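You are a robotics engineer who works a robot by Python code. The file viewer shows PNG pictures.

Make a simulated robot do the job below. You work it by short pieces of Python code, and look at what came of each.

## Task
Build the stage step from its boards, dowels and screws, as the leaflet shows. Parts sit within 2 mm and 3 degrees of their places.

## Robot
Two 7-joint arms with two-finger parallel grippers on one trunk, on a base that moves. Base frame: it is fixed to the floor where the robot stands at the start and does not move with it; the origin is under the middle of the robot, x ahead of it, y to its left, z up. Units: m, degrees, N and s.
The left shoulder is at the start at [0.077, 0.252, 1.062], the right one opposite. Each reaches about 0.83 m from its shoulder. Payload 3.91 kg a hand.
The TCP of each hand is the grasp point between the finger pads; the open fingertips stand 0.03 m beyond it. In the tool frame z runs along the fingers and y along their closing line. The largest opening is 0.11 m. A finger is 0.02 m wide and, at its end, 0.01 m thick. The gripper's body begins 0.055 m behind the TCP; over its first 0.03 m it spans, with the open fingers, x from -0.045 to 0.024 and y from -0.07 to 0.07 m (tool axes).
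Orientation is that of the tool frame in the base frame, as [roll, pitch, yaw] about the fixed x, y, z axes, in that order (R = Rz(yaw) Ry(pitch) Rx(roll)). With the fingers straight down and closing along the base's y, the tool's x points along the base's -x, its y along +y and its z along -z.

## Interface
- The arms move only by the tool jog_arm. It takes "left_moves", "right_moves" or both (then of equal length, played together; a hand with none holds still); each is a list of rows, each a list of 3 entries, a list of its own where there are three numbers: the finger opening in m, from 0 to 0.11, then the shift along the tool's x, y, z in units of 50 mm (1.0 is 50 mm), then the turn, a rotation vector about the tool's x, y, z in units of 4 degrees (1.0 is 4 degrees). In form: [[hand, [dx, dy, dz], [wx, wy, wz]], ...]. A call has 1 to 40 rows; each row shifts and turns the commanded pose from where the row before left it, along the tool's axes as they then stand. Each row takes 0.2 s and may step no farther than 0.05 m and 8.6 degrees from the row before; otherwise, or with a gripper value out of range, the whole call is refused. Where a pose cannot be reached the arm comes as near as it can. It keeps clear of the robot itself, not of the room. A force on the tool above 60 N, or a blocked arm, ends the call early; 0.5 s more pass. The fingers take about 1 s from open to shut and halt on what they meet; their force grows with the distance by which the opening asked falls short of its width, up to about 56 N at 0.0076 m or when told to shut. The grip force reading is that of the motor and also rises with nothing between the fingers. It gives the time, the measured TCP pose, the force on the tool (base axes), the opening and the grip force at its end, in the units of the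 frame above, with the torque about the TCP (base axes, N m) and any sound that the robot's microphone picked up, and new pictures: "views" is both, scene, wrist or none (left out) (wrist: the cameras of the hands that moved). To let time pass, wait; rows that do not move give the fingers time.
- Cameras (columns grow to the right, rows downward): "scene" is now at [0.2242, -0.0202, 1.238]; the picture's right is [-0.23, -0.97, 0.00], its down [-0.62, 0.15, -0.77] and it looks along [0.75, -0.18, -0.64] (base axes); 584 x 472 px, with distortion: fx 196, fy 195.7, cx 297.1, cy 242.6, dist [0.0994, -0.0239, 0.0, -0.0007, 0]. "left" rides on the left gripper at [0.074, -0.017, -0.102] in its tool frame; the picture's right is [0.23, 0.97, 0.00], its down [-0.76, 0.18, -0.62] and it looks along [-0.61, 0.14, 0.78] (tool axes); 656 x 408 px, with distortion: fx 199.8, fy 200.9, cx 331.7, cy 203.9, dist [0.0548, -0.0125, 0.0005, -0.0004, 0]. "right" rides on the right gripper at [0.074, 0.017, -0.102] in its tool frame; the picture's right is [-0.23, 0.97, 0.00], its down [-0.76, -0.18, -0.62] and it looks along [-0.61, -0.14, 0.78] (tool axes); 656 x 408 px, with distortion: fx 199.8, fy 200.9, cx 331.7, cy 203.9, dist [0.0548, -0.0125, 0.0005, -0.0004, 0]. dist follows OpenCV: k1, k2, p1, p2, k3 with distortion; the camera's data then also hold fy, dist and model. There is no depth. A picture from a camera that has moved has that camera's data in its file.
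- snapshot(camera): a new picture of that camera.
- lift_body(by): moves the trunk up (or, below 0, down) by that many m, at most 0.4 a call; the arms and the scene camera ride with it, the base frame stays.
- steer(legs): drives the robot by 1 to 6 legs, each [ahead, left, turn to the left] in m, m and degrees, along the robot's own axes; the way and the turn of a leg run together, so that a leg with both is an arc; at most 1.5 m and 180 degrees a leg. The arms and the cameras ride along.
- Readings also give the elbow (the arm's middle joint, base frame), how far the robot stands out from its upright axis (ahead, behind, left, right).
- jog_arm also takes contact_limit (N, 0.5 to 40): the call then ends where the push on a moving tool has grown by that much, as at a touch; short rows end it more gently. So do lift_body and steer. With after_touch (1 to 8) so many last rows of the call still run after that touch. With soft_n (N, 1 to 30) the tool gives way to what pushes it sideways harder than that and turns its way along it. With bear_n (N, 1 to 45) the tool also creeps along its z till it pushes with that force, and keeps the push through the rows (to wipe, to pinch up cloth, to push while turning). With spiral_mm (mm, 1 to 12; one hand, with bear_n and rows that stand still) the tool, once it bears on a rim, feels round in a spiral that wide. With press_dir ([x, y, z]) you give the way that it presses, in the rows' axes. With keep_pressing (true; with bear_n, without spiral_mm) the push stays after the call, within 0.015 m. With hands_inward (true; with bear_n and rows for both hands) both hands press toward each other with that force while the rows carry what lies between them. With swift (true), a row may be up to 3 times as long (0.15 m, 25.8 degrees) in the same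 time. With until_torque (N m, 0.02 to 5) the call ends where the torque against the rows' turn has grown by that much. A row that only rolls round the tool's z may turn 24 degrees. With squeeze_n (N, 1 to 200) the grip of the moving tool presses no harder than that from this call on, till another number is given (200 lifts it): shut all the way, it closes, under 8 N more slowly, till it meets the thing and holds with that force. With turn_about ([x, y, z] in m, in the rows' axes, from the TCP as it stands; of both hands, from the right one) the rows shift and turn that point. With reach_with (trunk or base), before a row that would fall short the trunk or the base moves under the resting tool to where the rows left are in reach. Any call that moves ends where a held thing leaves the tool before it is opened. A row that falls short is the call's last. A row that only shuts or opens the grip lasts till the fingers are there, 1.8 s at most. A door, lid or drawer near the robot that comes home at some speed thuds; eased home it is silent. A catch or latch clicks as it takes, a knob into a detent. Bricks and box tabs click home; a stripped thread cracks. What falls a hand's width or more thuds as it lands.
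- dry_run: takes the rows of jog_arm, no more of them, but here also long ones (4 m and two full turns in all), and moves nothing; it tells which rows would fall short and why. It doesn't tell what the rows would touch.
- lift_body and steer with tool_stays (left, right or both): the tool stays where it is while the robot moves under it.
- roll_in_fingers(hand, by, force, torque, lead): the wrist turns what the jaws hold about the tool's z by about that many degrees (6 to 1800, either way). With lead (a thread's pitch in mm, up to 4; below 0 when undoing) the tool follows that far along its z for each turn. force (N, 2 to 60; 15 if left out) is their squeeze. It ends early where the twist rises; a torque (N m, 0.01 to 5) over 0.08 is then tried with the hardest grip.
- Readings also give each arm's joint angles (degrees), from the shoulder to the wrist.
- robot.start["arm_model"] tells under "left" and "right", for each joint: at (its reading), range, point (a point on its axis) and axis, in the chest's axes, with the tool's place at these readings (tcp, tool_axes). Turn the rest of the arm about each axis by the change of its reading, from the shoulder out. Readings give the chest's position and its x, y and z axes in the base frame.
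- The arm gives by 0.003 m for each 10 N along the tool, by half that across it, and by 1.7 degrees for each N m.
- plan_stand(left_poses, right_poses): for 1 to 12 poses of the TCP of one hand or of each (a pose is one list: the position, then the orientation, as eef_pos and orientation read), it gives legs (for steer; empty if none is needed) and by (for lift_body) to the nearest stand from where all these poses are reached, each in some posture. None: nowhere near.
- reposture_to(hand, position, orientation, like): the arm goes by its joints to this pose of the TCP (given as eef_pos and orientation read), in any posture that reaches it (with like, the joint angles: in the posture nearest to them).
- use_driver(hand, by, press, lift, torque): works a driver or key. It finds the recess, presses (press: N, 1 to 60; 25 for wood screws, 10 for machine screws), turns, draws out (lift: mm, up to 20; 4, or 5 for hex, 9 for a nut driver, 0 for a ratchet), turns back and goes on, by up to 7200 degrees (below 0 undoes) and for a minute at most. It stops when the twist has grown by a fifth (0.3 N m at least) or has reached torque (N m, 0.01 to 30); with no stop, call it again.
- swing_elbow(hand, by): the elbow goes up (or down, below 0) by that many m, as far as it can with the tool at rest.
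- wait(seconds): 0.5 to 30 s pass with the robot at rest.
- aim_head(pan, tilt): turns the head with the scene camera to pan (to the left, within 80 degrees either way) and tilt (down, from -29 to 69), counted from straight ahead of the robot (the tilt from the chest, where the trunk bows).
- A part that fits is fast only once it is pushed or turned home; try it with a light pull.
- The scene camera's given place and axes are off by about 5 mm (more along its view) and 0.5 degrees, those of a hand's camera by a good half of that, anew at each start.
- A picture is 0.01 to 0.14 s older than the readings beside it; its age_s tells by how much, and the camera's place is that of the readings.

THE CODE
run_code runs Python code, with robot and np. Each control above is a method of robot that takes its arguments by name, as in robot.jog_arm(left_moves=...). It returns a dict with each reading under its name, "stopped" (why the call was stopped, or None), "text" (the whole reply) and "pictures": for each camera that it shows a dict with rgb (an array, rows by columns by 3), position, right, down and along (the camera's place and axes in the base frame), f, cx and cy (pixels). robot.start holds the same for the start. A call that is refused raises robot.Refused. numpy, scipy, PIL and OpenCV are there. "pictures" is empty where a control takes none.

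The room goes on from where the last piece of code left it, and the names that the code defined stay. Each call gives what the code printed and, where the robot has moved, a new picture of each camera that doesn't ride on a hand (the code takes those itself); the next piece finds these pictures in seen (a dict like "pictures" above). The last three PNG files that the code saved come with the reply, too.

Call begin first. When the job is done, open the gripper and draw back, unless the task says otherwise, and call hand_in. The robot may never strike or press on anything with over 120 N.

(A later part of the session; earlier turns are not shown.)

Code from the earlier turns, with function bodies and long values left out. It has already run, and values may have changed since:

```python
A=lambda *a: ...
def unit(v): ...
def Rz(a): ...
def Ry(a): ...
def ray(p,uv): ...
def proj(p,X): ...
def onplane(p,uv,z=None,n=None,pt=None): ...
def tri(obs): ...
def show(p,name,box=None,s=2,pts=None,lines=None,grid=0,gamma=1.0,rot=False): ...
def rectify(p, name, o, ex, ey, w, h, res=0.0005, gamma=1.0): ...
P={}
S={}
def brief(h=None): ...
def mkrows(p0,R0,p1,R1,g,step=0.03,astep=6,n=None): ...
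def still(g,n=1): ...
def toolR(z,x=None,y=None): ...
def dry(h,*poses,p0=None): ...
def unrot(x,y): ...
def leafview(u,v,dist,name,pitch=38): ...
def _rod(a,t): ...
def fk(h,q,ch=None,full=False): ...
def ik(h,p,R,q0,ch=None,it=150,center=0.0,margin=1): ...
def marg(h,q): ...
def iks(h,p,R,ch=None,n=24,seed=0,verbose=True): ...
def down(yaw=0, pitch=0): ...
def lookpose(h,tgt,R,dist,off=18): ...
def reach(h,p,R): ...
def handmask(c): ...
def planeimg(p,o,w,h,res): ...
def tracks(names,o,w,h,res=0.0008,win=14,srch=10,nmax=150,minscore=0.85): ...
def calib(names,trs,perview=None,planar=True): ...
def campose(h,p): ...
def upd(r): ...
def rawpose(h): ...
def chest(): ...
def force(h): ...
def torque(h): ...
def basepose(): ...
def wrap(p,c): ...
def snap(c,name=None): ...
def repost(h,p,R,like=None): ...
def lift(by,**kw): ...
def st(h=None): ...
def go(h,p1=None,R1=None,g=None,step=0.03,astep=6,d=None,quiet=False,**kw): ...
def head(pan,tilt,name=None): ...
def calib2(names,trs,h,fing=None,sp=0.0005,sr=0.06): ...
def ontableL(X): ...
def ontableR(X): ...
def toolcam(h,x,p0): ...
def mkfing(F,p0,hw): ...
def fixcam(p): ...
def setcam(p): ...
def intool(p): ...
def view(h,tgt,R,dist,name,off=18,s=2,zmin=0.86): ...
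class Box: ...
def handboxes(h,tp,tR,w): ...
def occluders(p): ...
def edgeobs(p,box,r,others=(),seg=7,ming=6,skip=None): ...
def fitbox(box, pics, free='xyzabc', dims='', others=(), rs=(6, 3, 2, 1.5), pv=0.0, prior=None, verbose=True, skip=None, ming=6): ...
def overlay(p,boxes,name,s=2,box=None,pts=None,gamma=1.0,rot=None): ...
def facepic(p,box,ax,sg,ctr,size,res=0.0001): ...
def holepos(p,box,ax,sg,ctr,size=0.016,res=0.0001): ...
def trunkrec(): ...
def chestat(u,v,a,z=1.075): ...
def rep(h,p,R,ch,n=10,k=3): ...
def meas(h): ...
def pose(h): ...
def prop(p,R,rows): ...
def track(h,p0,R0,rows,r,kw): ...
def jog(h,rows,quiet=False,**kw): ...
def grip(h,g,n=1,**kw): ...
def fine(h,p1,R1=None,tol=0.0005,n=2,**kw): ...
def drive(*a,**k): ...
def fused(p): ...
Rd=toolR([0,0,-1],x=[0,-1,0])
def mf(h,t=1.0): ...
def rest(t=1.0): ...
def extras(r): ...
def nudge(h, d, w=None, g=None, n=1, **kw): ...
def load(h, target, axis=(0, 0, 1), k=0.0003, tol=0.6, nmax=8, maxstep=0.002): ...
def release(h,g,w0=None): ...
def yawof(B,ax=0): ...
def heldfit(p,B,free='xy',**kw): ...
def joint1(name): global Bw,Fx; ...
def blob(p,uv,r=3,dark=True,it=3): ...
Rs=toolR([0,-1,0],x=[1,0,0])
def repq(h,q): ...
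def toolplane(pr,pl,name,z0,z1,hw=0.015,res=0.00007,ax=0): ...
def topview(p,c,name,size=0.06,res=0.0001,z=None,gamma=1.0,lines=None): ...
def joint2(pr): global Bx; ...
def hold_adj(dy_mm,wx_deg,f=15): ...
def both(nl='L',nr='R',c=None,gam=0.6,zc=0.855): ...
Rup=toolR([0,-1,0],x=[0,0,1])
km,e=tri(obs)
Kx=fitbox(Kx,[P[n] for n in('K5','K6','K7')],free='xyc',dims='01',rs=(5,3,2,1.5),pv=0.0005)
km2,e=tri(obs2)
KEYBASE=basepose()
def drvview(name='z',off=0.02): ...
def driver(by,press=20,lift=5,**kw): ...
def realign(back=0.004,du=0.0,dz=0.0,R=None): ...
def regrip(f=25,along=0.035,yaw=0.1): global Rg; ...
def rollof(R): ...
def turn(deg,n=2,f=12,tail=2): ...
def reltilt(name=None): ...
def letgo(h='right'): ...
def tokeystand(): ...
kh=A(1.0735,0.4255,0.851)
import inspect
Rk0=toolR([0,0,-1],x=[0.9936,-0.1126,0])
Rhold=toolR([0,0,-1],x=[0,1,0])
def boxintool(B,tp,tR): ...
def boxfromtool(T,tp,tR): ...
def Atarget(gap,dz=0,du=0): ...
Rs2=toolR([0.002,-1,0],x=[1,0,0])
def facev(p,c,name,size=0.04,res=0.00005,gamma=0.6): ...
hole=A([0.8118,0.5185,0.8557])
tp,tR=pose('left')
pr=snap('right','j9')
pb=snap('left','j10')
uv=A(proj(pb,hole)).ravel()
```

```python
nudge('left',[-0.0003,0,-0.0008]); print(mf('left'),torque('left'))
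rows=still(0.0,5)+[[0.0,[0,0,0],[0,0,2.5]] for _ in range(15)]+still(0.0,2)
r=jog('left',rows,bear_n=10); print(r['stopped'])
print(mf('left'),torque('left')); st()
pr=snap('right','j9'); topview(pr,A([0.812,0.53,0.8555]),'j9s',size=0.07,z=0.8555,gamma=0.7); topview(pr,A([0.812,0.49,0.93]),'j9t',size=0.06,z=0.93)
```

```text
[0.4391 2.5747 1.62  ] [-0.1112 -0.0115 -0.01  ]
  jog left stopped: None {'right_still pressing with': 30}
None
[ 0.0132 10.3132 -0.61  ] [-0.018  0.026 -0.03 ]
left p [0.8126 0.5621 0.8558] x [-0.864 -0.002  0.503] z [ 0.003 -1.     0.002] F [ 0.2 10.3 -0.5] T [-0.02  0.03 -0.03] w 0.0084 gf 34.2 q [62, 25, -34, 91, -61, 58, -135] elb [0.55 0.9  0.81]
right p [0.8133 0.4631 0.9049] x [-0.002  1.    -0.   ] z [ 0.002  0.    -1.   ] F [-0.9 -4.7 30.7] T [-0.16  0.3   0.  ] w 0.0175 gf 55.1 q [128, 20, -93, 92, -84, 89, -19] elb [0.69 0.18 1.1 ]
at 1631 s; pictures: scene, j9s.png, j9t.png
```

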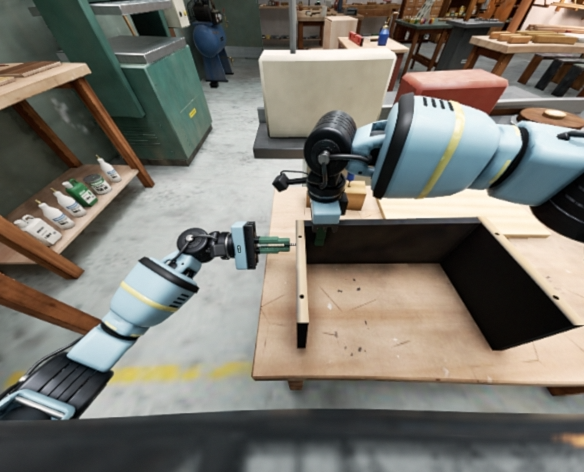

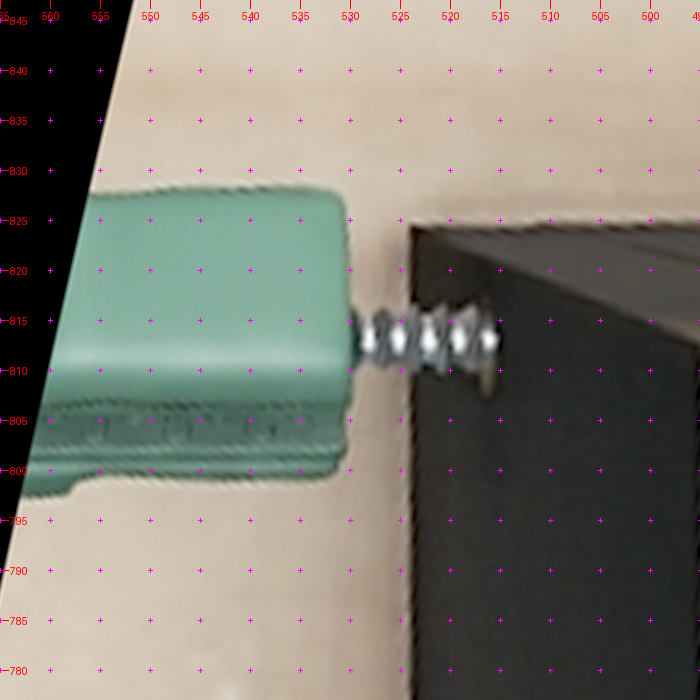

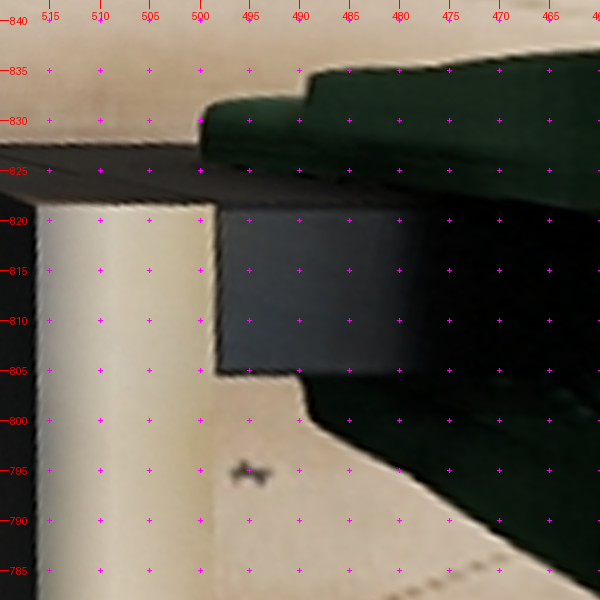

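```python
for i in range(5):
    nudge('left',[0,0.001,0]); f=mf('left'); print(pose('left')[0].round(4),f,torque('left'))
    if f[1]<-3: break
pr=snap('right','j9'); topview(pr,A([0.812,0.53,0.8555]),'j9s',size=0.07,z=0.8555,gamma=0.7)
pb=snap('left','j10'); uv=A(proj(pb,hole)).ravel()
show(pb,'j10',box=(int(uv[0])-40,int(uv[1])-40,int(uv[0])+40,int(uv[1])+60),s=8,pts=[hole],gamma=0.6)
```

```text
[0.8126 0.5627 0.8559] [0.3399 7.8984 0.28  ] [0.0053 0.0536 0.04  ]
[0.8126 0.5631 0.8558] [ 0.1004  6.4647 -0.08  ] [-0.0152  0.0164  0.05  ]
[0.8124 0.5634 0.8558] [0.5989 4.3186 0.09  ] [0.008 0.044 0.04 ]
[0.8122 0.5636 0.8559] [0.6219 2.5549 0.33  ] [-0.0112  0.0384  0.03  ]
[0.8121 0.5637 0.856 ] [1.0706 0.1861 0.29  ] [-0.04  0.03  0.02]
at 1638 s; pictures: scene, j9s.png, j10.png
```

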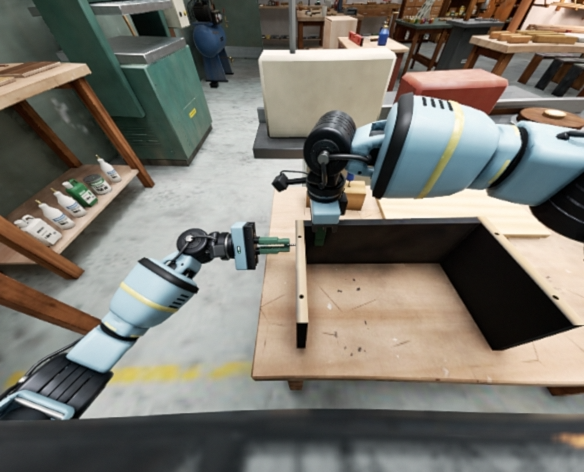

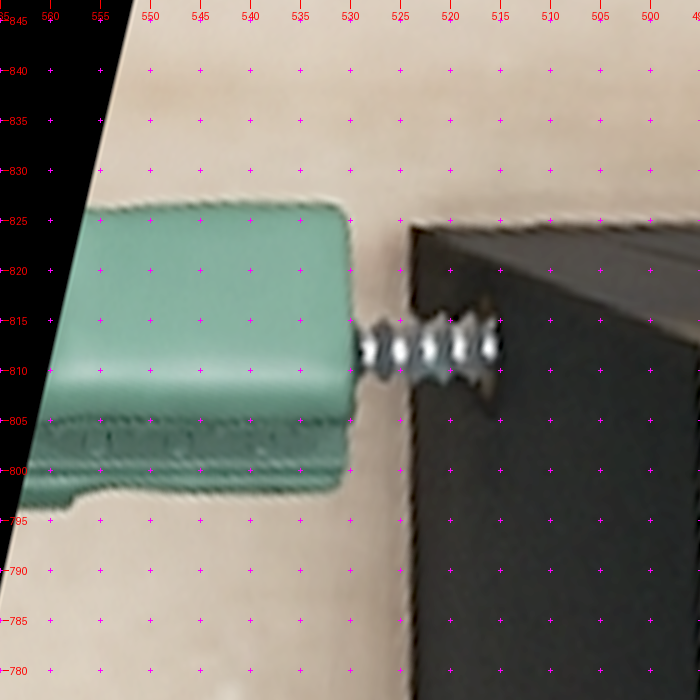

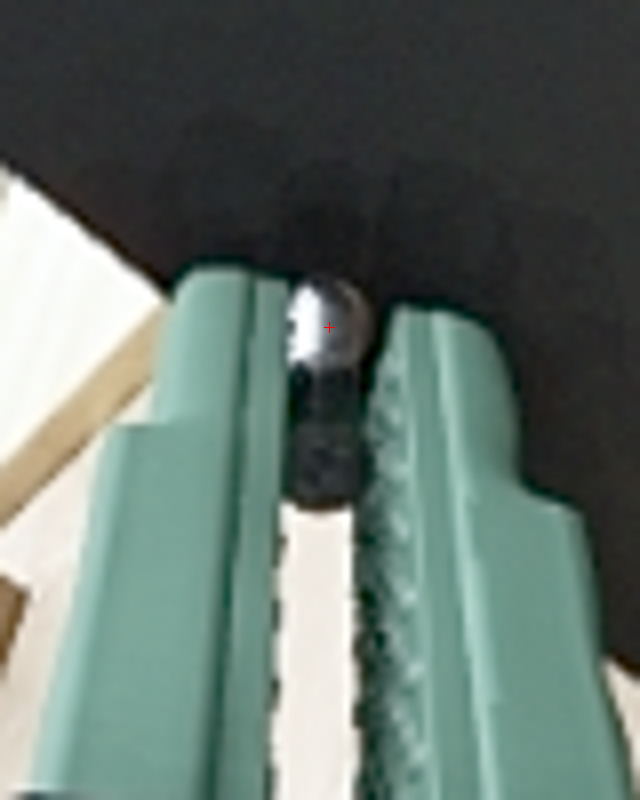

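```python
for i in range(3):
    nudge('left',[0,0.001,0]); f=mf('left'); print(pose('left')[0].round(4),f,torque('left'))
    if f[1]<-3.5: break
pr=snap('right','j9'); topview(pr,A([0.812,0.53,0.8555]),'j9s',size=0.07,z=0.8555,gamma=0.7)
```

```text
[0.812  0.5638 0.8561] [-0.152  -1.9498 -0.26  ] [ 0.0164  0.0152 -0.05  ]
[0.812  0.5639 0.8561] [ 1.2919 -5.0918 -0.39  ] [0.0273 0.0496 0.06  ]
at 1641 s; pictures: scene, j9s.png
```

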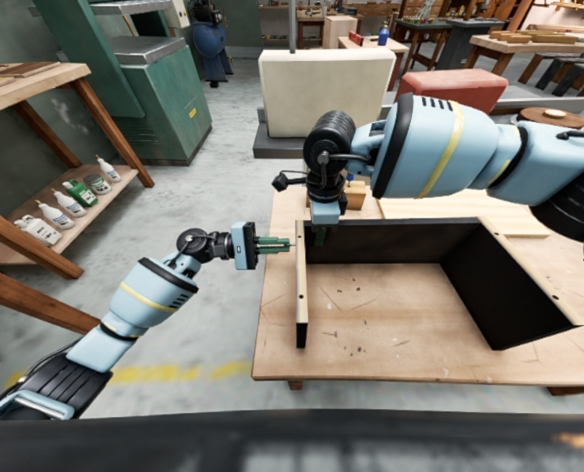

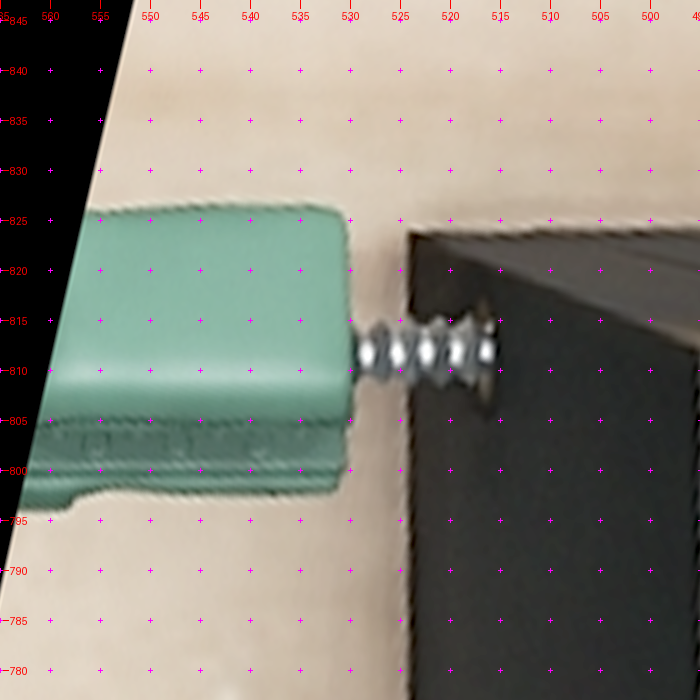

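```python
nudge('left',[0,-0.0018,0]); print(mf('left'))
release('left',0.03)
go('left',d=[0,0.06,0],step=0.008,contact_limit=3)
go('left',A([0.812,0.66,0.856]),Rs2@Rz(75),astep=8)
go('left',A([0.812,0.69,0.856]),Rs2,astep=8); st('left')
pr=snap('right','j11'); topview(pr,A([0.812,0.53,0.8555]),'j9s',size=0.07,z=0.8555,gamma=0.7); topview(pr,A([0.812,0.49,0.93]),'j9t',size=0.06,z=0.93)
```

```text
[ 1.2209 -0.2597 -0.27  ]
release left 0.0296 {'right_still pressing with': 30}
left at [0.8117 0.6223 0.8554] err [-0.1  0.2 -0.7] 0.1deg F [-0.   0.8  0.3] w 0.0296 q [60, 30, -29, 90, -56, 65, -138] {'right_still pressing with': 30}
left at [0.8118 0.6606 0.8567] err [-0.2  0.6  0.7] 0.2deg F [-0.1  0.4 -0.1] w 0.0296 q [66, 42, -40, 89, -40, 61, -71] {'right_still pressing with': 30}
left at [0.8127 0.6896 0.8565] err [ 0.7 -0.4  0.5] 0.3deg F [0.5 0.4 0. ] w 0.0296 q [74, 49, -54, 88, -26, 60, -6] {'right_still pressing with': 30}
left p [0.8127 0.6896 0.8565] x [1.    0.002 0.005] z [ 0.002 -1.    -0.002] F [0.5 0.4 0. ] T [0. 0. 0.] w 0.0296 gf 0.0 q [74, 49, -54, 88, -26, 60, -6] elb [0.54 1.01 0.9 ]
at 1652 s; pictures: scene, j9s.png, j9t.png
```

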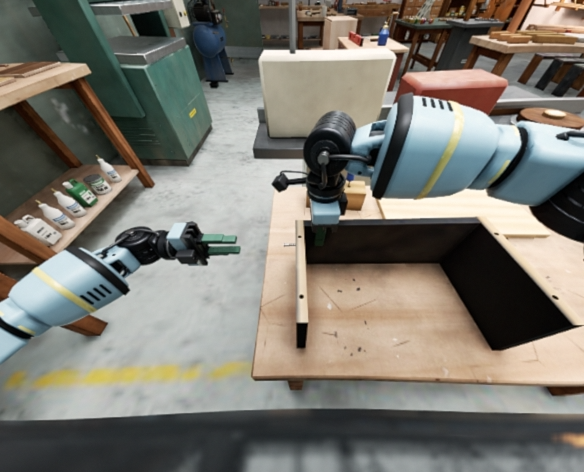

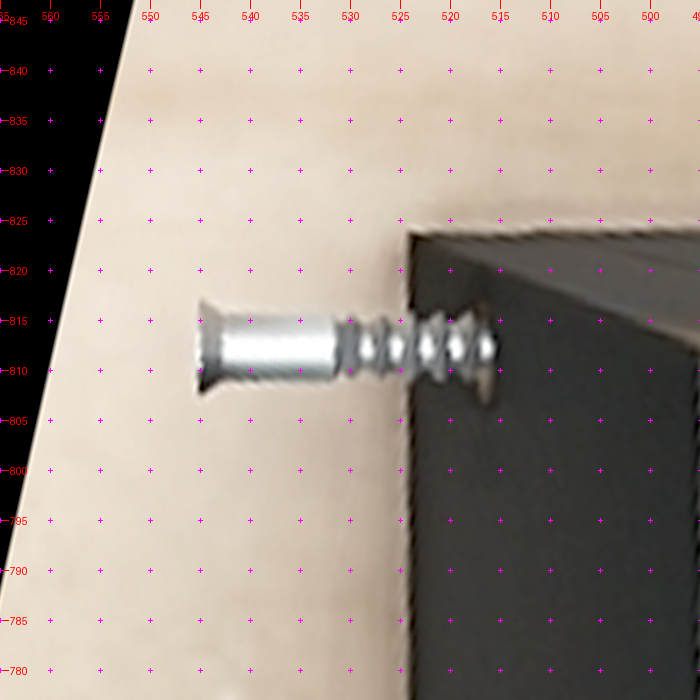

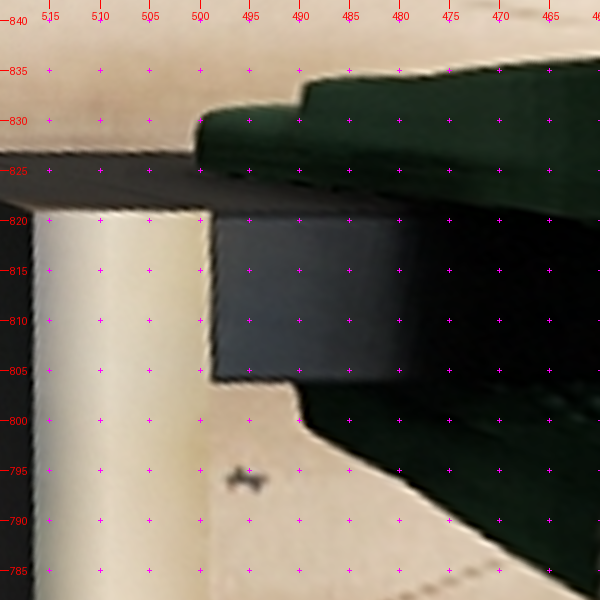

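```python
b=basepose()
for a_,b_ in (((1052,244),(1308,203)),((986,378),(1146,400)),((963,365),(1109,367)),((1045,347),(1262,333))):
    X,e=tri([(P['j1'],unrot(*a_)),(P['j2'],unrot(*b_))]); print((X-[b[0],b[1],0]).round(3),e)
print({k:S[k] for k in ('stands out','chest position','chest axes','trunk travel left (down, up)')})
show(P['j1'],'j1',s=2,rot=True)
for bu,bv in ((0.30,0.30),(0.33,0.30),(0.36,0.27),(0.40,0.27)):
    print(bu,bv); ch=chestat(bu,bv,0)
    iks('left',A([1.0735,0.4255,0.924]),Rk0,ch=ch,n=8); iks('left',A([1.0735,0.4255,1.005]),Rk0,ch=ch,n=8)
```

```text
[ 0.122 -0.13   0.962] [[-3.2, -1.0], [4.6, 1.4]]
[-0.062 -0.147  0.718] [[-2.2, -1.2], [2.9, 1.7]]
[ 0.029 -0.156  0.778] [[0.5, 0.1], [-0.7, -0.2]]
[ 0.13  -0.086  0.903] [[-0.9, -0.3], [1.3, 0.4]]
{'stands out': [0.623, 0.312, 0.567, 0.402], 'chest position': [0.4797, 0.4028, 1.0747], 'chest axes': [[0.8136, -0.2384, -0.5303], [0.2812, 0.9597, 0.0001], [0.5089, -0.1492, 0.8478]], 'trunk travel left (down, up)': [-0.327, 0.188]}
0.3 0.3
0.33 0.3
0.36 0.27
0.4 0.27
    left [129, 14, -95, 49, -83, 92, 28] marg 23 elbow [0.8  0.58 1.1 ]
    left [126, 14, -88, 49, 91, -95, -152] marg 20 elbow [0.81 0.58 1.09]
    left [137, 11, -96, 42, -78, 98, 25] marg 17 elbow [0.8  0.56 1.14]
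    left [134, 11, -87, 42, 94, -102, -155] marg 13 elbow [0.8  0.56 1.13]
at 1652 s; pictures: j1.png
```

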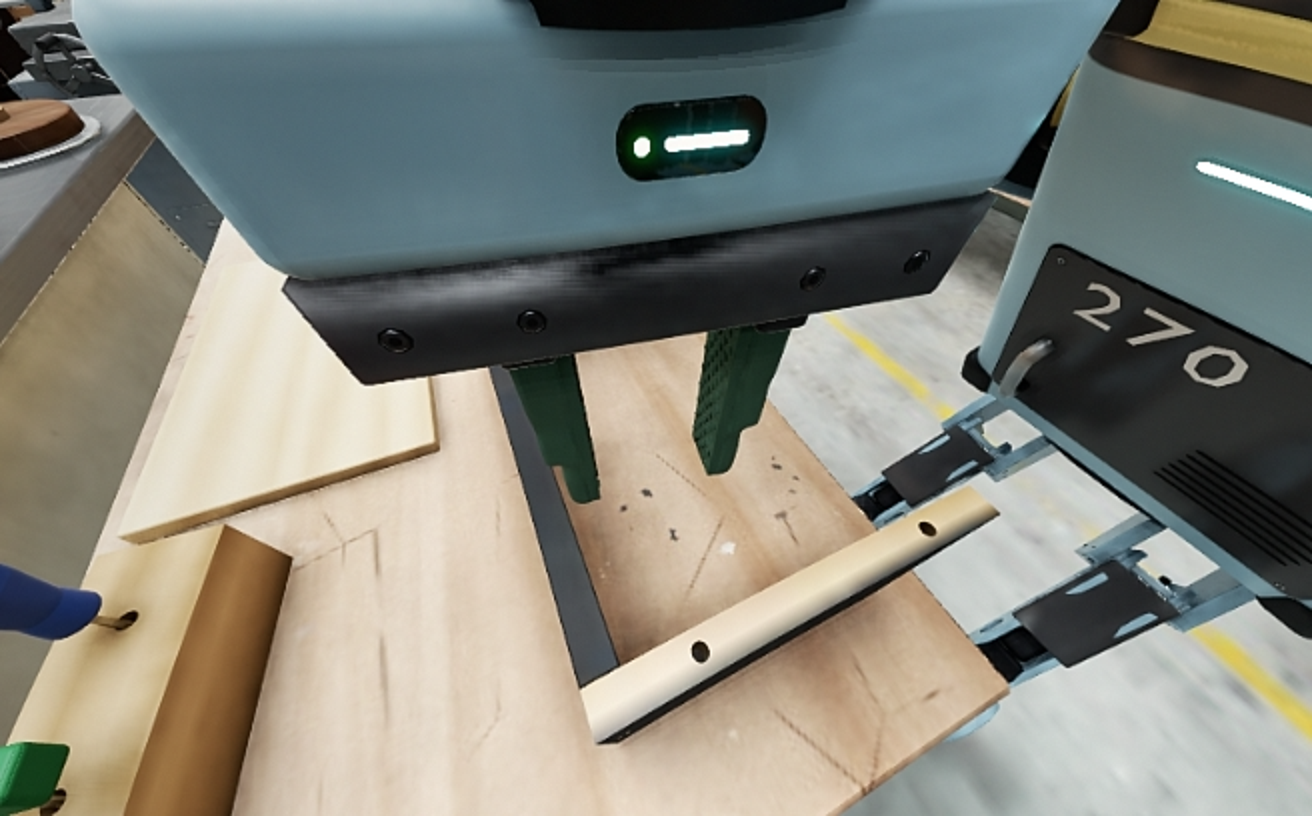

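```python
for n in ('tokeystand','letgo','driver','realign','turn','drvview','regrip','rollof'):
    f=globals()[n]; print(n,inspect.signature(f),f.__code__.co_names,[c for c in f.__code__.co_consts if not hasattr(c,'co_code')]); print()
print(Rup.round(2),Rd.round(2),KEYBASE)
```

```text
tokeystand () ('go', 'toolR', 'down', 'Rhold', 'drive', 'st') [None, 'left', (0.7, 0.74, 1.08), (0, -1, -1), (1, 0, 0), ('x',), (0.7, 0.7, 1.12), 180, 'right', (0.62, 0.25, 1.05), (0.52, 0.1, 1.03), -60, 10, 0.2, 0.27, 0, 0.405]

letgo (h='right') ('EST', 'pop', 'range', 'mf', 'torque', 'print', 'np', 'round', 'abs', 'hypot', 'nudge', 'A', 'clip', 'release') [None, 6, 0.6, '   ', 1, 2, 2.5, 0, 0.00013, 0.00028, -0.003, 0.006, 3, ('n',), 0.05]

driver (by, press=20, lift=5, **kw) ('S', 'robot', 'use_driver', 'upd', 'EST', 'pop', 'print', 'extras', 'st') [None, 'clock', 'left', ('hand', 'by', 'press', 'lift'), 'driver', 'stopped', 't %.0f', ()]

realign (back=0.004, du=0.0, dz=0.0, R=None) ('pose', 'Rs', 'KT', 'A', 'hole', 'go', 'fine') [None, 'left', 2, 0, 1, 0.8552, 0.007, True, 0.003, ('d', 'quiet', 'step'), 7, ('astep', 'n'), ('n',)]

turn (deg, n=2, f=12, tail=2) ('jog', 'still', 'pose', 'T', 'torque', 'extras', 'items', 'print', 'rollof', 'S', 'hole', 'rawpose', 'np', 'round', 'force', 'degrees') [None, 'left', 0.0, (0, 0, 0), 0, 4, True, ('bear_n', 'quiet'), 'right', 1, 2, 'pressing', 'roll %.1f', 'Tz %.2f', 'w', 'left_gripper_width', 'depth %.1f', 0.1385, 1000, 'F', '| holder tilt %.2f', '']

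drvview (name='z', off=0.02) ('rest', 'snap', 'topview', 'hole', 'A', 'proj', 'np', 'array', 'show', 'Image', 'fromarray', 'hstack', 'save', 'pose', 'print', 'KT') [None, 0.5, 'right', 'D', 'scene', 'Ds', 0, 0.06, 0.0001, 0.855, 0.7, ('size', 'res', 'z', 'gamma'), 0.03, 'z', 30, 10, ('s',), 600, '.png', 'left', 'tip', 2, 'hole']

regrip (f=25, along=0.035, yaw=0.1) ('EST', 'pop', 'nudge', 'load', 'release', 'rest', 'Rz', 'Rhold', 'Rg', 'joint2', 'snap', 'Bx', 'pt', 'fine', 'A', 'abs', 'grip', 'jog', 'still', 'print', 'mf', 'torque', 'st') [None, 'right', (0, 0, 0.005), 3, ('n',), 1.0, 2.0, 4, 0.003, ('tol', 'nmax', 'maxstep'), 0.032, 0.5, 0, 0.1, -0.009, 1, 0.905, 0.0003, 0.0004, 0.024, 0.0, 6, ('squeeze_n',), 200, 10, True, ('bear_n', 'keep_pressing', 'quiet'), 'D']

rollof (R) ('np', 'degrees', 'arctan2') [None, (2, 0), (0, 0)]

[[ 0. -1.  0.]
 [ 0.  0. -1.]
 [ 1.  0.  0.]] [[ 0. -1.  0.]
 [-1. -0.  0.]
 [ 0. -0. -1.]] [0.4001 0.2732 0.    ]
at 1652 s; pictures: none, as the robot has not moved
```

```python
letgo('right')
go('right',d=[0,0,0.08],step=0.012,contact_limit=4)
pr=snap('right','j12'); topview(pr,A([0.812,0.49,0.93]),'j9t',size=0.06,z=0.93)
go('left',A([0.81,0.76,0.95]),Rs,step=0.03)
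go('left',A([0.81,0.75,1.08]),toolR([0,-1,-1],x=[1,0,0]),step=0.03)
go('left',A([0.80,0.70,1.12]),down(180),step=0.03)
go('right',A([0.73,0.27,1.06]),Rhold,step=0.04)
go('right',A([0.63,0.11,1.05]),down(-60,10),step=0.04)
st()
drive(0.27,0.27,0)
drive(0.403,0.27,0); print(basepose()); st()
```

```text
[-1.2 -3.2 30.2] [-0.18  0.24  0.07]
    [-0.9 -2.  16.8] [ 0.09 -0.13 -0.05]
    [-0.6  1.1  8.8] [ 0.2  -0.2  -0.06]
    [-0.6  1.   7. ] [-0.64  1.33  0.27]
    [-1.4  1.3  3.4] [ 0.17 -0.13  0.  ]
release right 0.0501 
right at [0.8145 0.463  0.981 ] err [ 1.6  0.4 -3.2] 0.0deg F [-0.2  0.7 -0.4] w 0.0501 q [134, 20, -88, 89, -79, 96, -20] 
left at [0.8148 0.7586 0.9496] err [ 4.8 -1.4 -0.4] 0.4deg F [-0.   0.8  0.4] w 0.0296 q [79, 59, -49, 91, -22, 66, 3] 
left at [0.8094 0.7505 1.0805] err [-0.6  0.5  0.5] 0.3deg F [0.  0.2 0.5] w 0.0296 q [119, 55, -59, 94, -56, 87, 47] 
left at [0.7956 0.7004 1.1206] err [-4.4  0.4  0.6] 0.5deg F [ 0.7 -0.4 -0.1] w 0.0296 q [150, 34, -87, 89, -67, 109, 59] 
right at [0.7272 0.2704 1.0615] err [-2.8  0.4  1.5] 0.3deg F [0.3 0.4 1.6] w 0.0501 q [142, 53, -81, 113, -68, 108, -26] 
right at [0.6332 0.1108 1.0485] err [ 3.2  0.8 -1.5] 0.2deg F [-0.1  0.3 -1.1] w 0.0501 q [163, 84, -98, 130, -75, 115, -74] 
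left p [0.7956 0.7004 1.1206] x [ 1.    -0.009  0.002] z [ 0.002 -0.002 -1.   ] F [ 0.6 -0.7 -0.7] T [-0.   -0.03  0.04] w 0.0296 gf 0.1 q [150, 34, -87, 89, -67, 108, 59] elb [0.62 0.94 1.2 ]
right p [0.6332 0.1108 1.0485] x [-0.489  0.854 -0.175] z [ 0.089 -0.151 -0.985] F [-0.1  0.3 -1.1] T [-0.    0.01 -0.01] w 0.0501 gf 0.2 q [163, 84, -98, 130, -75, 115, -74] elb [ 0.42 -0.06  1.11]
drive None [0.2681 0.2693 0.1   ] {}
drive None [ 0.406   0.2675 -0.3   ] {}
[ 0.406   0.2675 -0.3   ]
left p [0.9127 0.4466 1.1212] x [ 1.    -0.01   0.002] z [ 0.002 -0.002 -1.   ] F [0.5 0.  0.4] T [-0.01  0.02 -0.01] w 0.0296 gf 0.1 q [150, 34, -87, 89, -67, 108, 59] elb [0.74 0.68 1.21]
right p [ 0.7488 -0.1432  1.0494] x [-0.488  0.855 -0.175] z [ 0.088 -0.151 -0.985] F [-0.3  0.2 -0.6] T [ 0.02 -0.03  0.  ] w 0.0501 gf 0.0 q [163, 84, -98, 129, -75, 116, -74] elb [ 0.53 -0.31  1.11]
at 1678 s; pictures: scene, j9t.png
```

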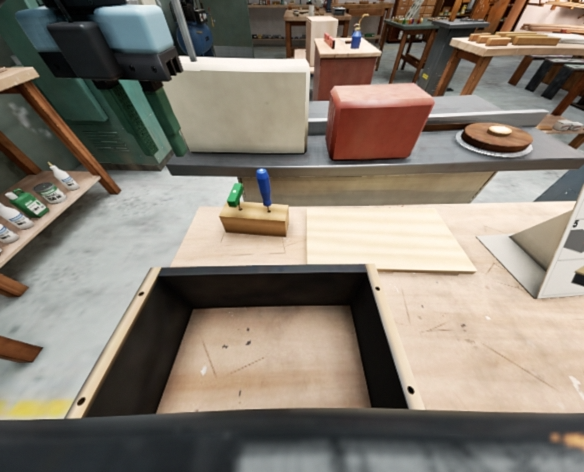

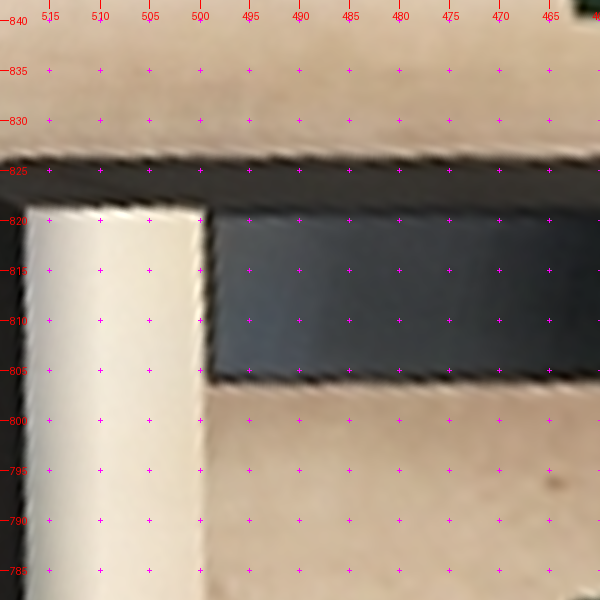

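```python
go('left',A([1.03,0.43,1.02]),Rz(35)@Rk0,g=0.04,step=0.03); p1=snap('left','k4')
go('left',A([1.06,0.425,0.985]),Rk0,step=0.02); p2=snap('left','k5')
print(km,km2)
for p,n in ((p1,'k4'),(p2,'k5')):
    uv=A(proj(p,km2)).ravel(); print(uv)
    show(p,n,box=(int(uv[0])-50,int(uv[1])-50,int(uv[0])+50,int(uv[1])+50),s=7,pts=[km2,kh])
```

```text
left at [1.0296 0.4307 1.021 ] err [-0.4  0.7  1. ] 0.2deg F [0.2 0.3 0.6] w 0.0398 q [139, 23, -94, 66, -77, 98, 72] 
left at [1.0606 0.4249 0.985 ] err [ 0.6 -0.1  0. ] 0.3deg F [-0.5 -0.3 -0.1] w 0.0398 q [134, 17, -94, 55, -80, 97, 32] 
[1.0766 0.4259 0.9167] [1.0764 0.4261 0.9145]
[368.2044 101.6743]
[332.3826 132.6091]
at 1682 s; pictures: scene, k4.png, k5.png
```

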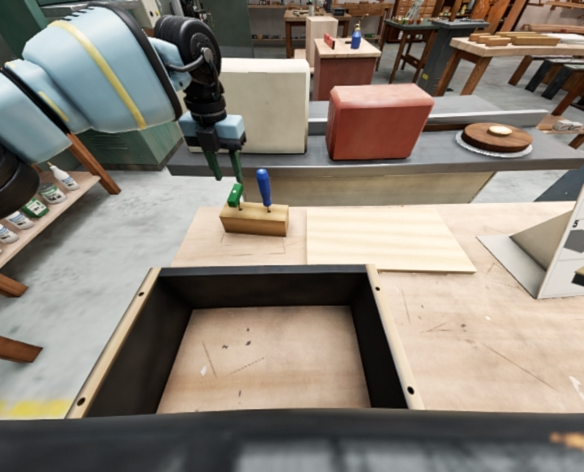

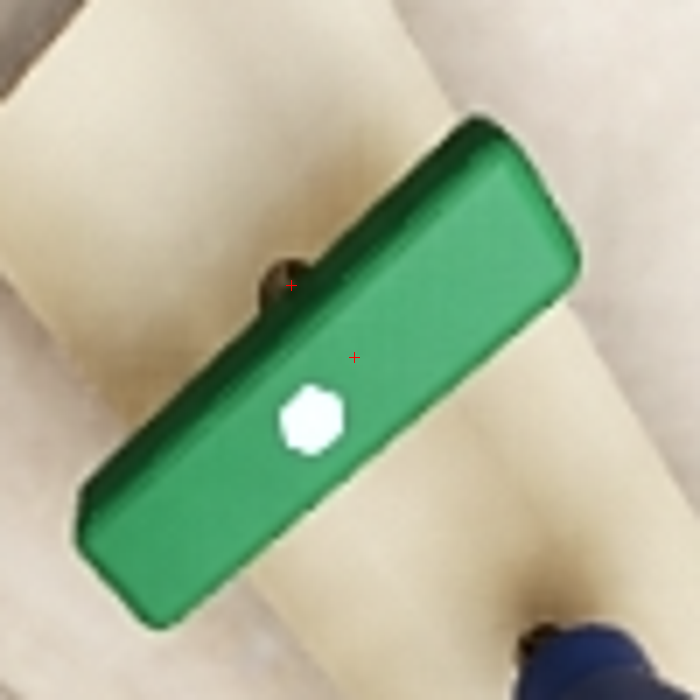

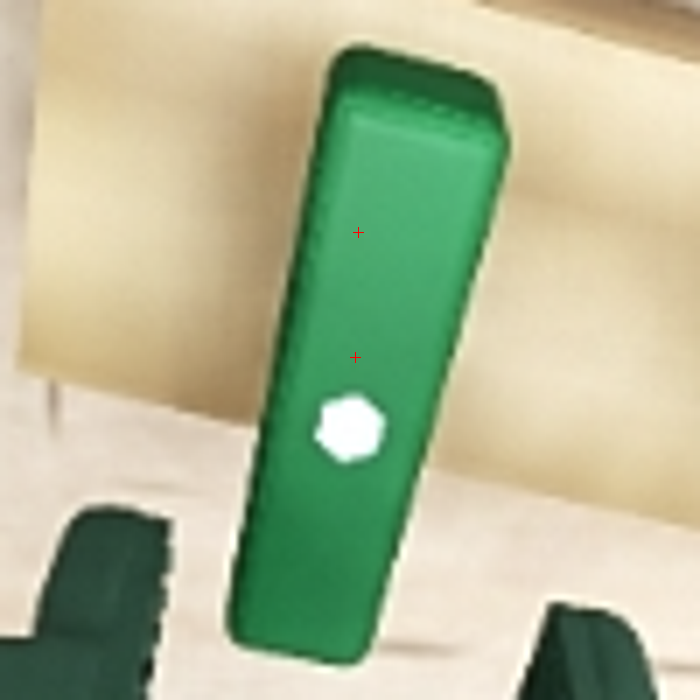

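```python
go('left',A([1.05,0.445,1.0]),Rz(85)@Rk0,step=0.02,astep=8); p3=snap('left','k6')
m1=blob(p1,(362.07,110.5),r=7,dark=False); m2_=blob(p2,(331.5,142.8),r=7,dark=False); print(m1,m2_)
mk,e=tri([(p1,(362.07,110.5)),(p2,(331.5,142.8))]); print(mk,e)
print(Kx)
uv=A(proj(p3,mk)).ravel(); print(uv)
show(p3,'k6',box=(int(uv[0])-60,int(uv[1])-60,int(uv[0])+60,int(uv[1])+40),s=7,pts=[mk,kh])
ps=snap('scene','k7'); show(ps,'k7',box=(205,170,275,240),s=10)
```

```text
left at [1.0487 0.445  1.0005] err [-1.3  0.   0.5] 0.3deg F [ 0.8 -0.3 -0.3] w 0.0398 q [138, 22, -98, 61, -76, 95, 118] 
[362.1517 110.5343] [331.5111 142.6875]
[1.0678 0.4256 0.916 ] [[-0.1, -0.5], [0.3, 0.3]]
Box(c=[1078.   425.8  906.7] x=[ 0.9936 -0.1126  0.    ] y=[0.1126 0.9936 0.    ] z=[0. 0. 1.] dim=[75.2 20.  20. ])
[350.0067 163.4607]
at 1684 s; pictures: scene, k6.png, k7.png
```

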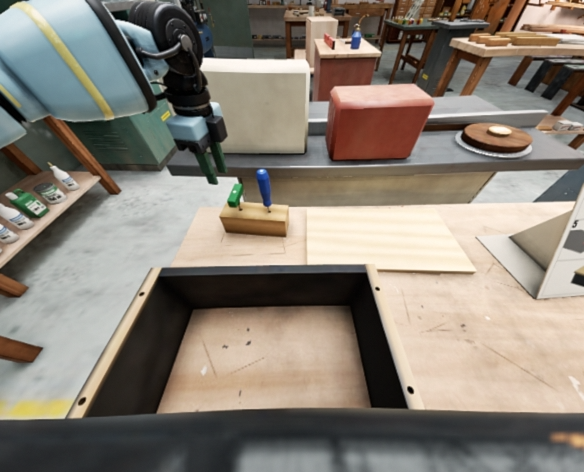

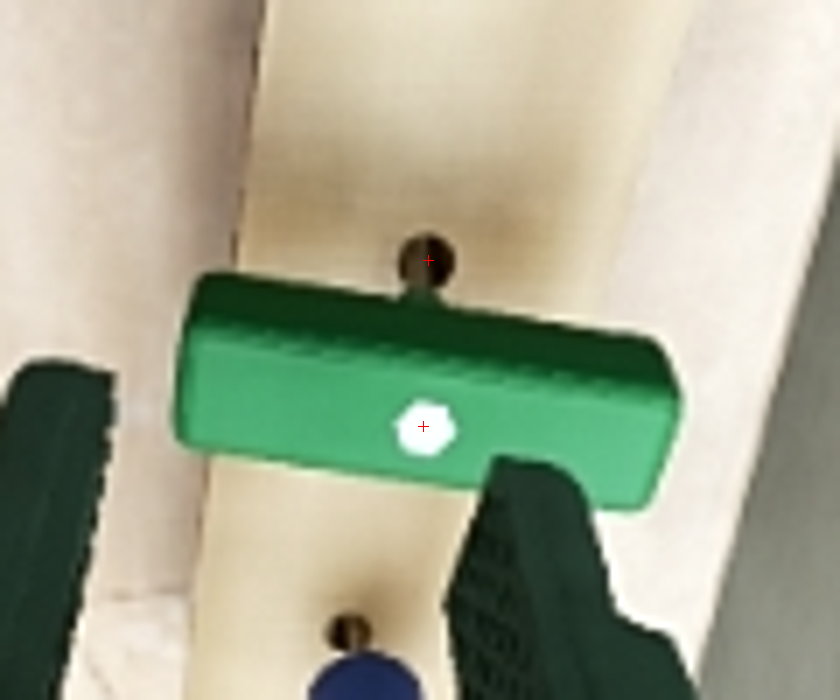

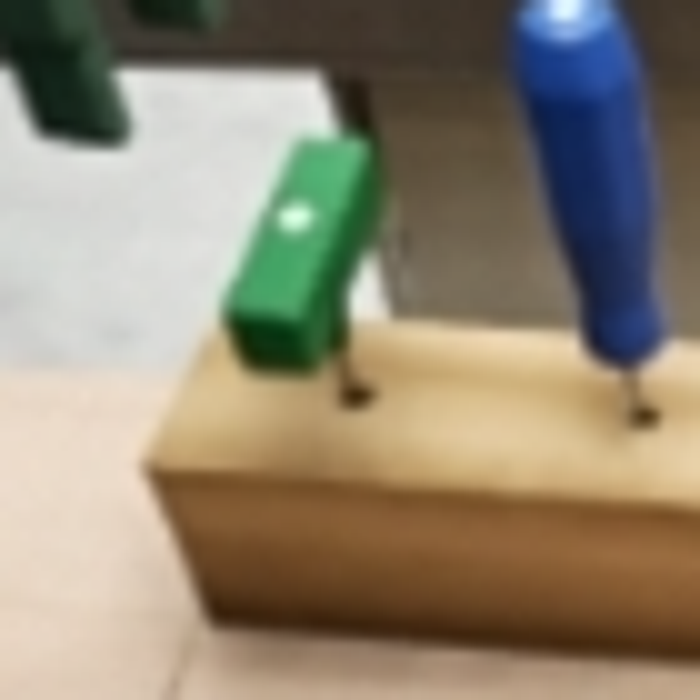

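```python
K2=Box(mk+A([0.0005,0,-0.0095]),Ry(-2.7)@Kx.R,Kx.dim.copy())
K2=fitbox(K2,[p1,p2,p3],free='xyzabc',rs=(2,1.5))
for p,n in ((p1,'k4'),(p3,'k6')):
    uv=A(proj(p,mk)).ravel()
    overlay(p,[K2],n,box=(int(uv[0])-50,int(uv[1])-50,int(uv[0])+50,int(uv[1])+40),s=8,rot=False,pts=[K2.pt([0,0,0.01]),K2.pt([0,0,-0.055]),K2.pt([0,0,-0.04])],gamma=0.6)
print(K2.pt([0,0,0.01]),K2.pt([0,0,-0.055]),K2.pt([0,0,-0.121]))
```

```text
Box(c=[1067.9  425.6  905.2] x=[ 0.9916 -0.1076  0.0721] y=[0.1041 0.9933 0.0498] z=[-0.077  -0.0419  0.9961] dim=[75.2 20.  20. ]) n [35, 18, 27] med px 0.19 sd [ 0.17  0.18  0.54  9.63 13.22  5.84] 
[1.0671 0.4252 0.9152] [1.0721 0.4279 0.8504] [1.0772 0.4306 0.7847]
at 1684 s; pictures: k4.png, k6.png
```

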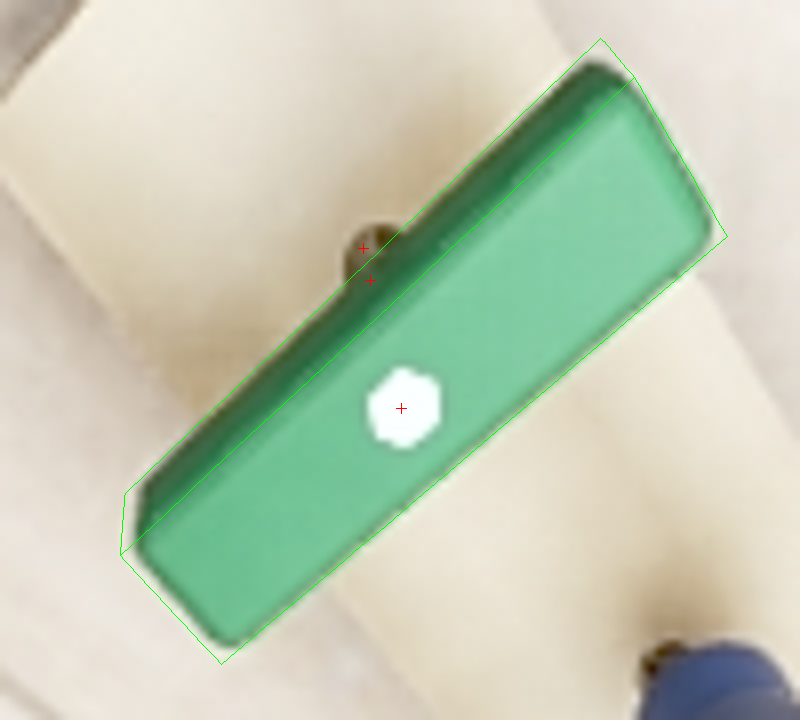

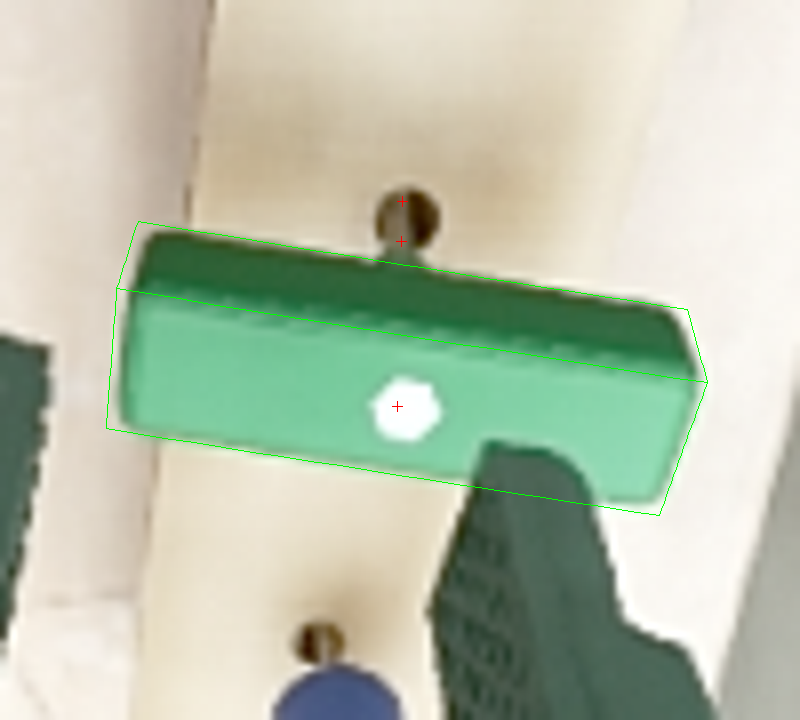

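```python
ref=blob(P['k0'],unrot(651,432),r=9,dark=False); print(ref)
zk=unit(A([1.0716,0.4256,0.851])-mk); Rk2=toolR(zk,x=[0.9936,-0.1126,0])
go('left',A([1.06,0.425,0.99]),Rk0,step=0.02,astep=8)
gk=mk-0.007*zk
go('left',gk-0.03*zk,Rk2,step=0.015)
go('left',gk,Rk2,step=0.005,contact_limit=3); fine('left',gk,Rk2)
p=snap('left','k8'); cur=blob(p,ref,r=9,dark=False); print(cur)
tp,tR=pose('left')
def onz(p,uv,z):
    tp,tR=p['tp'],p['tR']; X=onplane(p,uv,n=tR[:,2],pt=tp+z*tR[:,2]); return tR.T@(X-tp)
print(onz(P['k0'],ref,0.007),onz(p,cur,0.007))
show(p,'k8',box=(270,140,390,250),s=7,pts=[mk])
```

```text
[329.3401 191.5763]
left at [1.06   0.4239 0.9895] err [-0.  -1.1 -0.5] 0.3deg F [0.5 0.2 0.1] w 0.0398 q [134, 18, -93, 55, -81, 97, 32] 
left at [1.0658 0.4268 0.9522] err [ 0.2  1.2 -0.7] 0.6deg F [0.4 0.8 0.4] w 0.0398 q [131, 20, -94, 61, -84, 91, 35] 
left at [1.0678 0.4247 0.9233] err [ 0.4 -0.9  0.3] 0.4deg F [-0.9  0.1 -0.8] w 0.0398 q [130, 20, -97, 60, -84, 88, 34] 
left fine [1.0672 0.4251 0.923 ] err [-0.1 -0.5  0.1] 0.28deg F [ 0.3  0.7 -0.2] q [130, 20, -97, 62, -84, 87, 35]
[329.9216 186.856 ]
[-0.0004 -0.0008  0.007 ] [ 0.0034 -0.0013  0.007 ]
at 1691 s; pictures: scene, k8.png
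```

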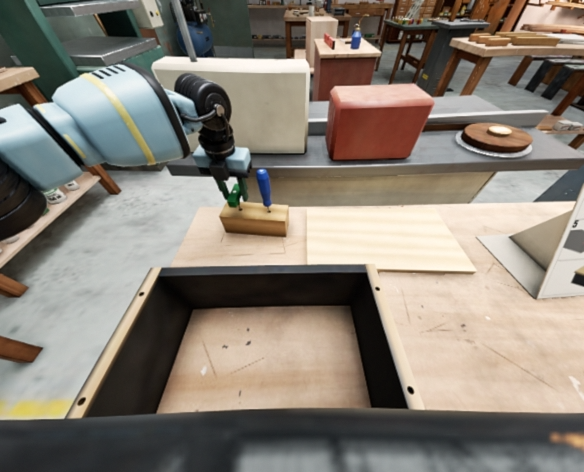

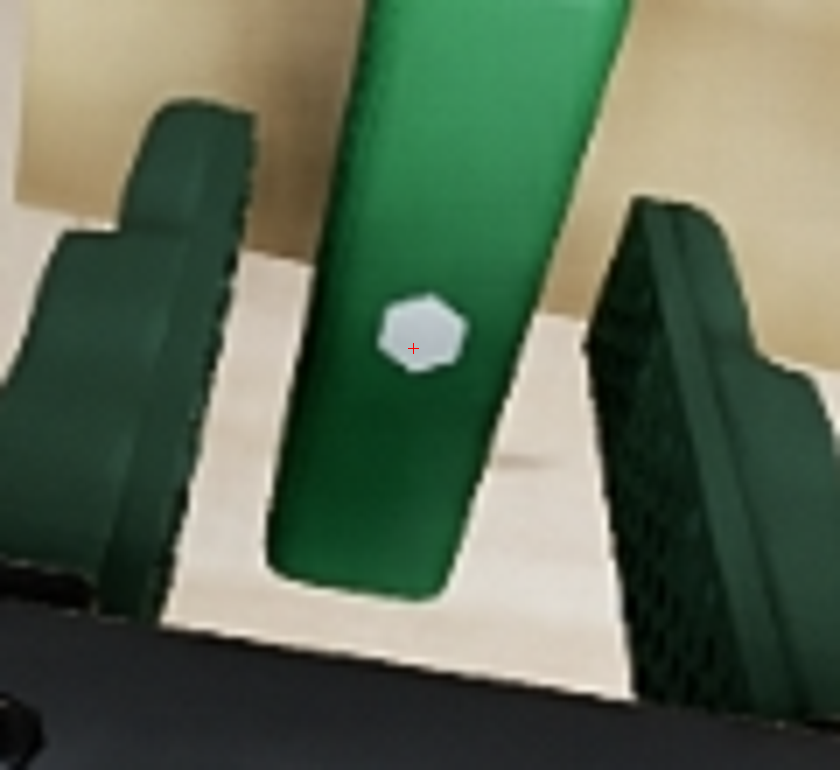

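```python
print(p['tp'],p['tool'][0],p['fk'][0])
fine('left',gk+0.003*Rk2[:,0],Rk2)
p=snap('left','k8'); cur=blob(p,ref,r=9,dark=False); print(cur,onz(p,cur,0.007),p['tp'])
X,e=tri([(p1,m1),(p2,m2_),(p,cur)]); print(X,e)
```

```text
[1.0665 0.4241 0.9238] [1.0673 0.4238 0.923 ] [1.0664 0.4246 0.9234]
left fine [1.0701 0.4254 0.9231] err [-0.2  0.2 -0.1] 0.33deg F [ 0.2  0.3 -0.8] q [130, 20, -97, 60, -84, 87, 34]
[330.7044 191.6552] [-0.0003  0.0001  0.007 ] [1.0699 0.4263 0.923 ]
[1.0676 0.4254 0.9134] [[-0.5, -0.9], [0.4, -0.5], [0.8, 1.2]]
at 1692 s; pictures: scene
```

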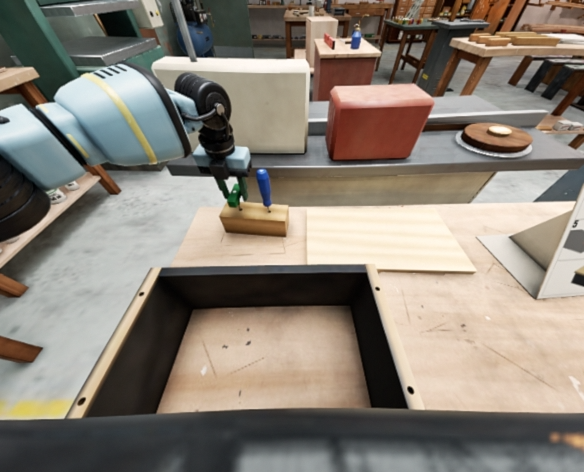

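```python
nudge('left',-0.0006*Rk2[:,0]); st('left')
grip('left',0.028); grip('left',0.0,squeeze_n=10); grip('left',0.0,squeeze_n=200); print(mf('left'),torque('left'))
KH2=pose('left')
go('left',d=-0.085*zk,step=0.005,contact_limit=5)
p=snap('left','k9'); cur=blob(p,ref,r=9,dark=False); print(cur,onz(p,cur,0.007))
go('left',A([1.00,0.44,1.05]),Rk0,step=0.02)
go('left',A([0.92,0.45,1.13]),down(180),step=0.025)
st('left')
```

```text
left p [1.0696 0.4256 0.9231] x [ 0.992 -0.108  0.061] z [ 0.061  0.    -0.998] F [-1.   0.6  0. ] T [-0.01 -0.    0.02] w 0.0398 gf 0.1 q [130, 20, -97, 60, -84, 87, 34] elb [0.8  0.6  1.11]
grip left 0.0276 0.1 F [-0.1  0.4 -0.4] T [0.   0.02 0.  ] 
grip left 0.0215 14.7 F [-0.1 -0.1  0.7] T [-0.01 -0.02  0.02] 
grip left 0.0208 54.5 F [ 0.3 -0.6  0.9] T [ 0.02 -0.02  0.02] 
[-0.0127 -0.2432 -0.26  ] [ 0.0248 -0.0136  0.    ]
left at [1.0655 0.4259 1.008 ] err [0.7 0.3 0.2] 0.3deg F [-0.6  0.6 -0.7] w 0.0208 q [136, 18, -94, 56, -81, 96, 32] 
[329.8264 190.9806] [ 0.0001 -0.0006  0.007 ]
left at [1.0005 0.44   1.0499] err [ 0.5 -0.  -0.1] 0.2deg F [-0.4 -0.6 -0.7] w 0.0208 q [141, 27, -91, 73, -76, 102, 41] 
left at [0.9166 0.4505 1.128 ] err [-3.4  0.5 -2. ] 0.2deg F [ 1.1  0.1 -0.3] w 0.0208 q [151, 34, -88, 87, -66, 109, 58] 
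left p [0.9166 0.4505 1.128 ] x [ 1.     0.003 -0.002] z [-0.002  0.002 -1.   ] F [ 1.1  0.1 -0.3] T [-0.02 -0.01  0.  ] w 0.0208 gf 55.4 q [151, 34, -88, 87, -66, 109, 58] elb [0.74 0.68 1.21]
at 1702 s; pictures: scene
```

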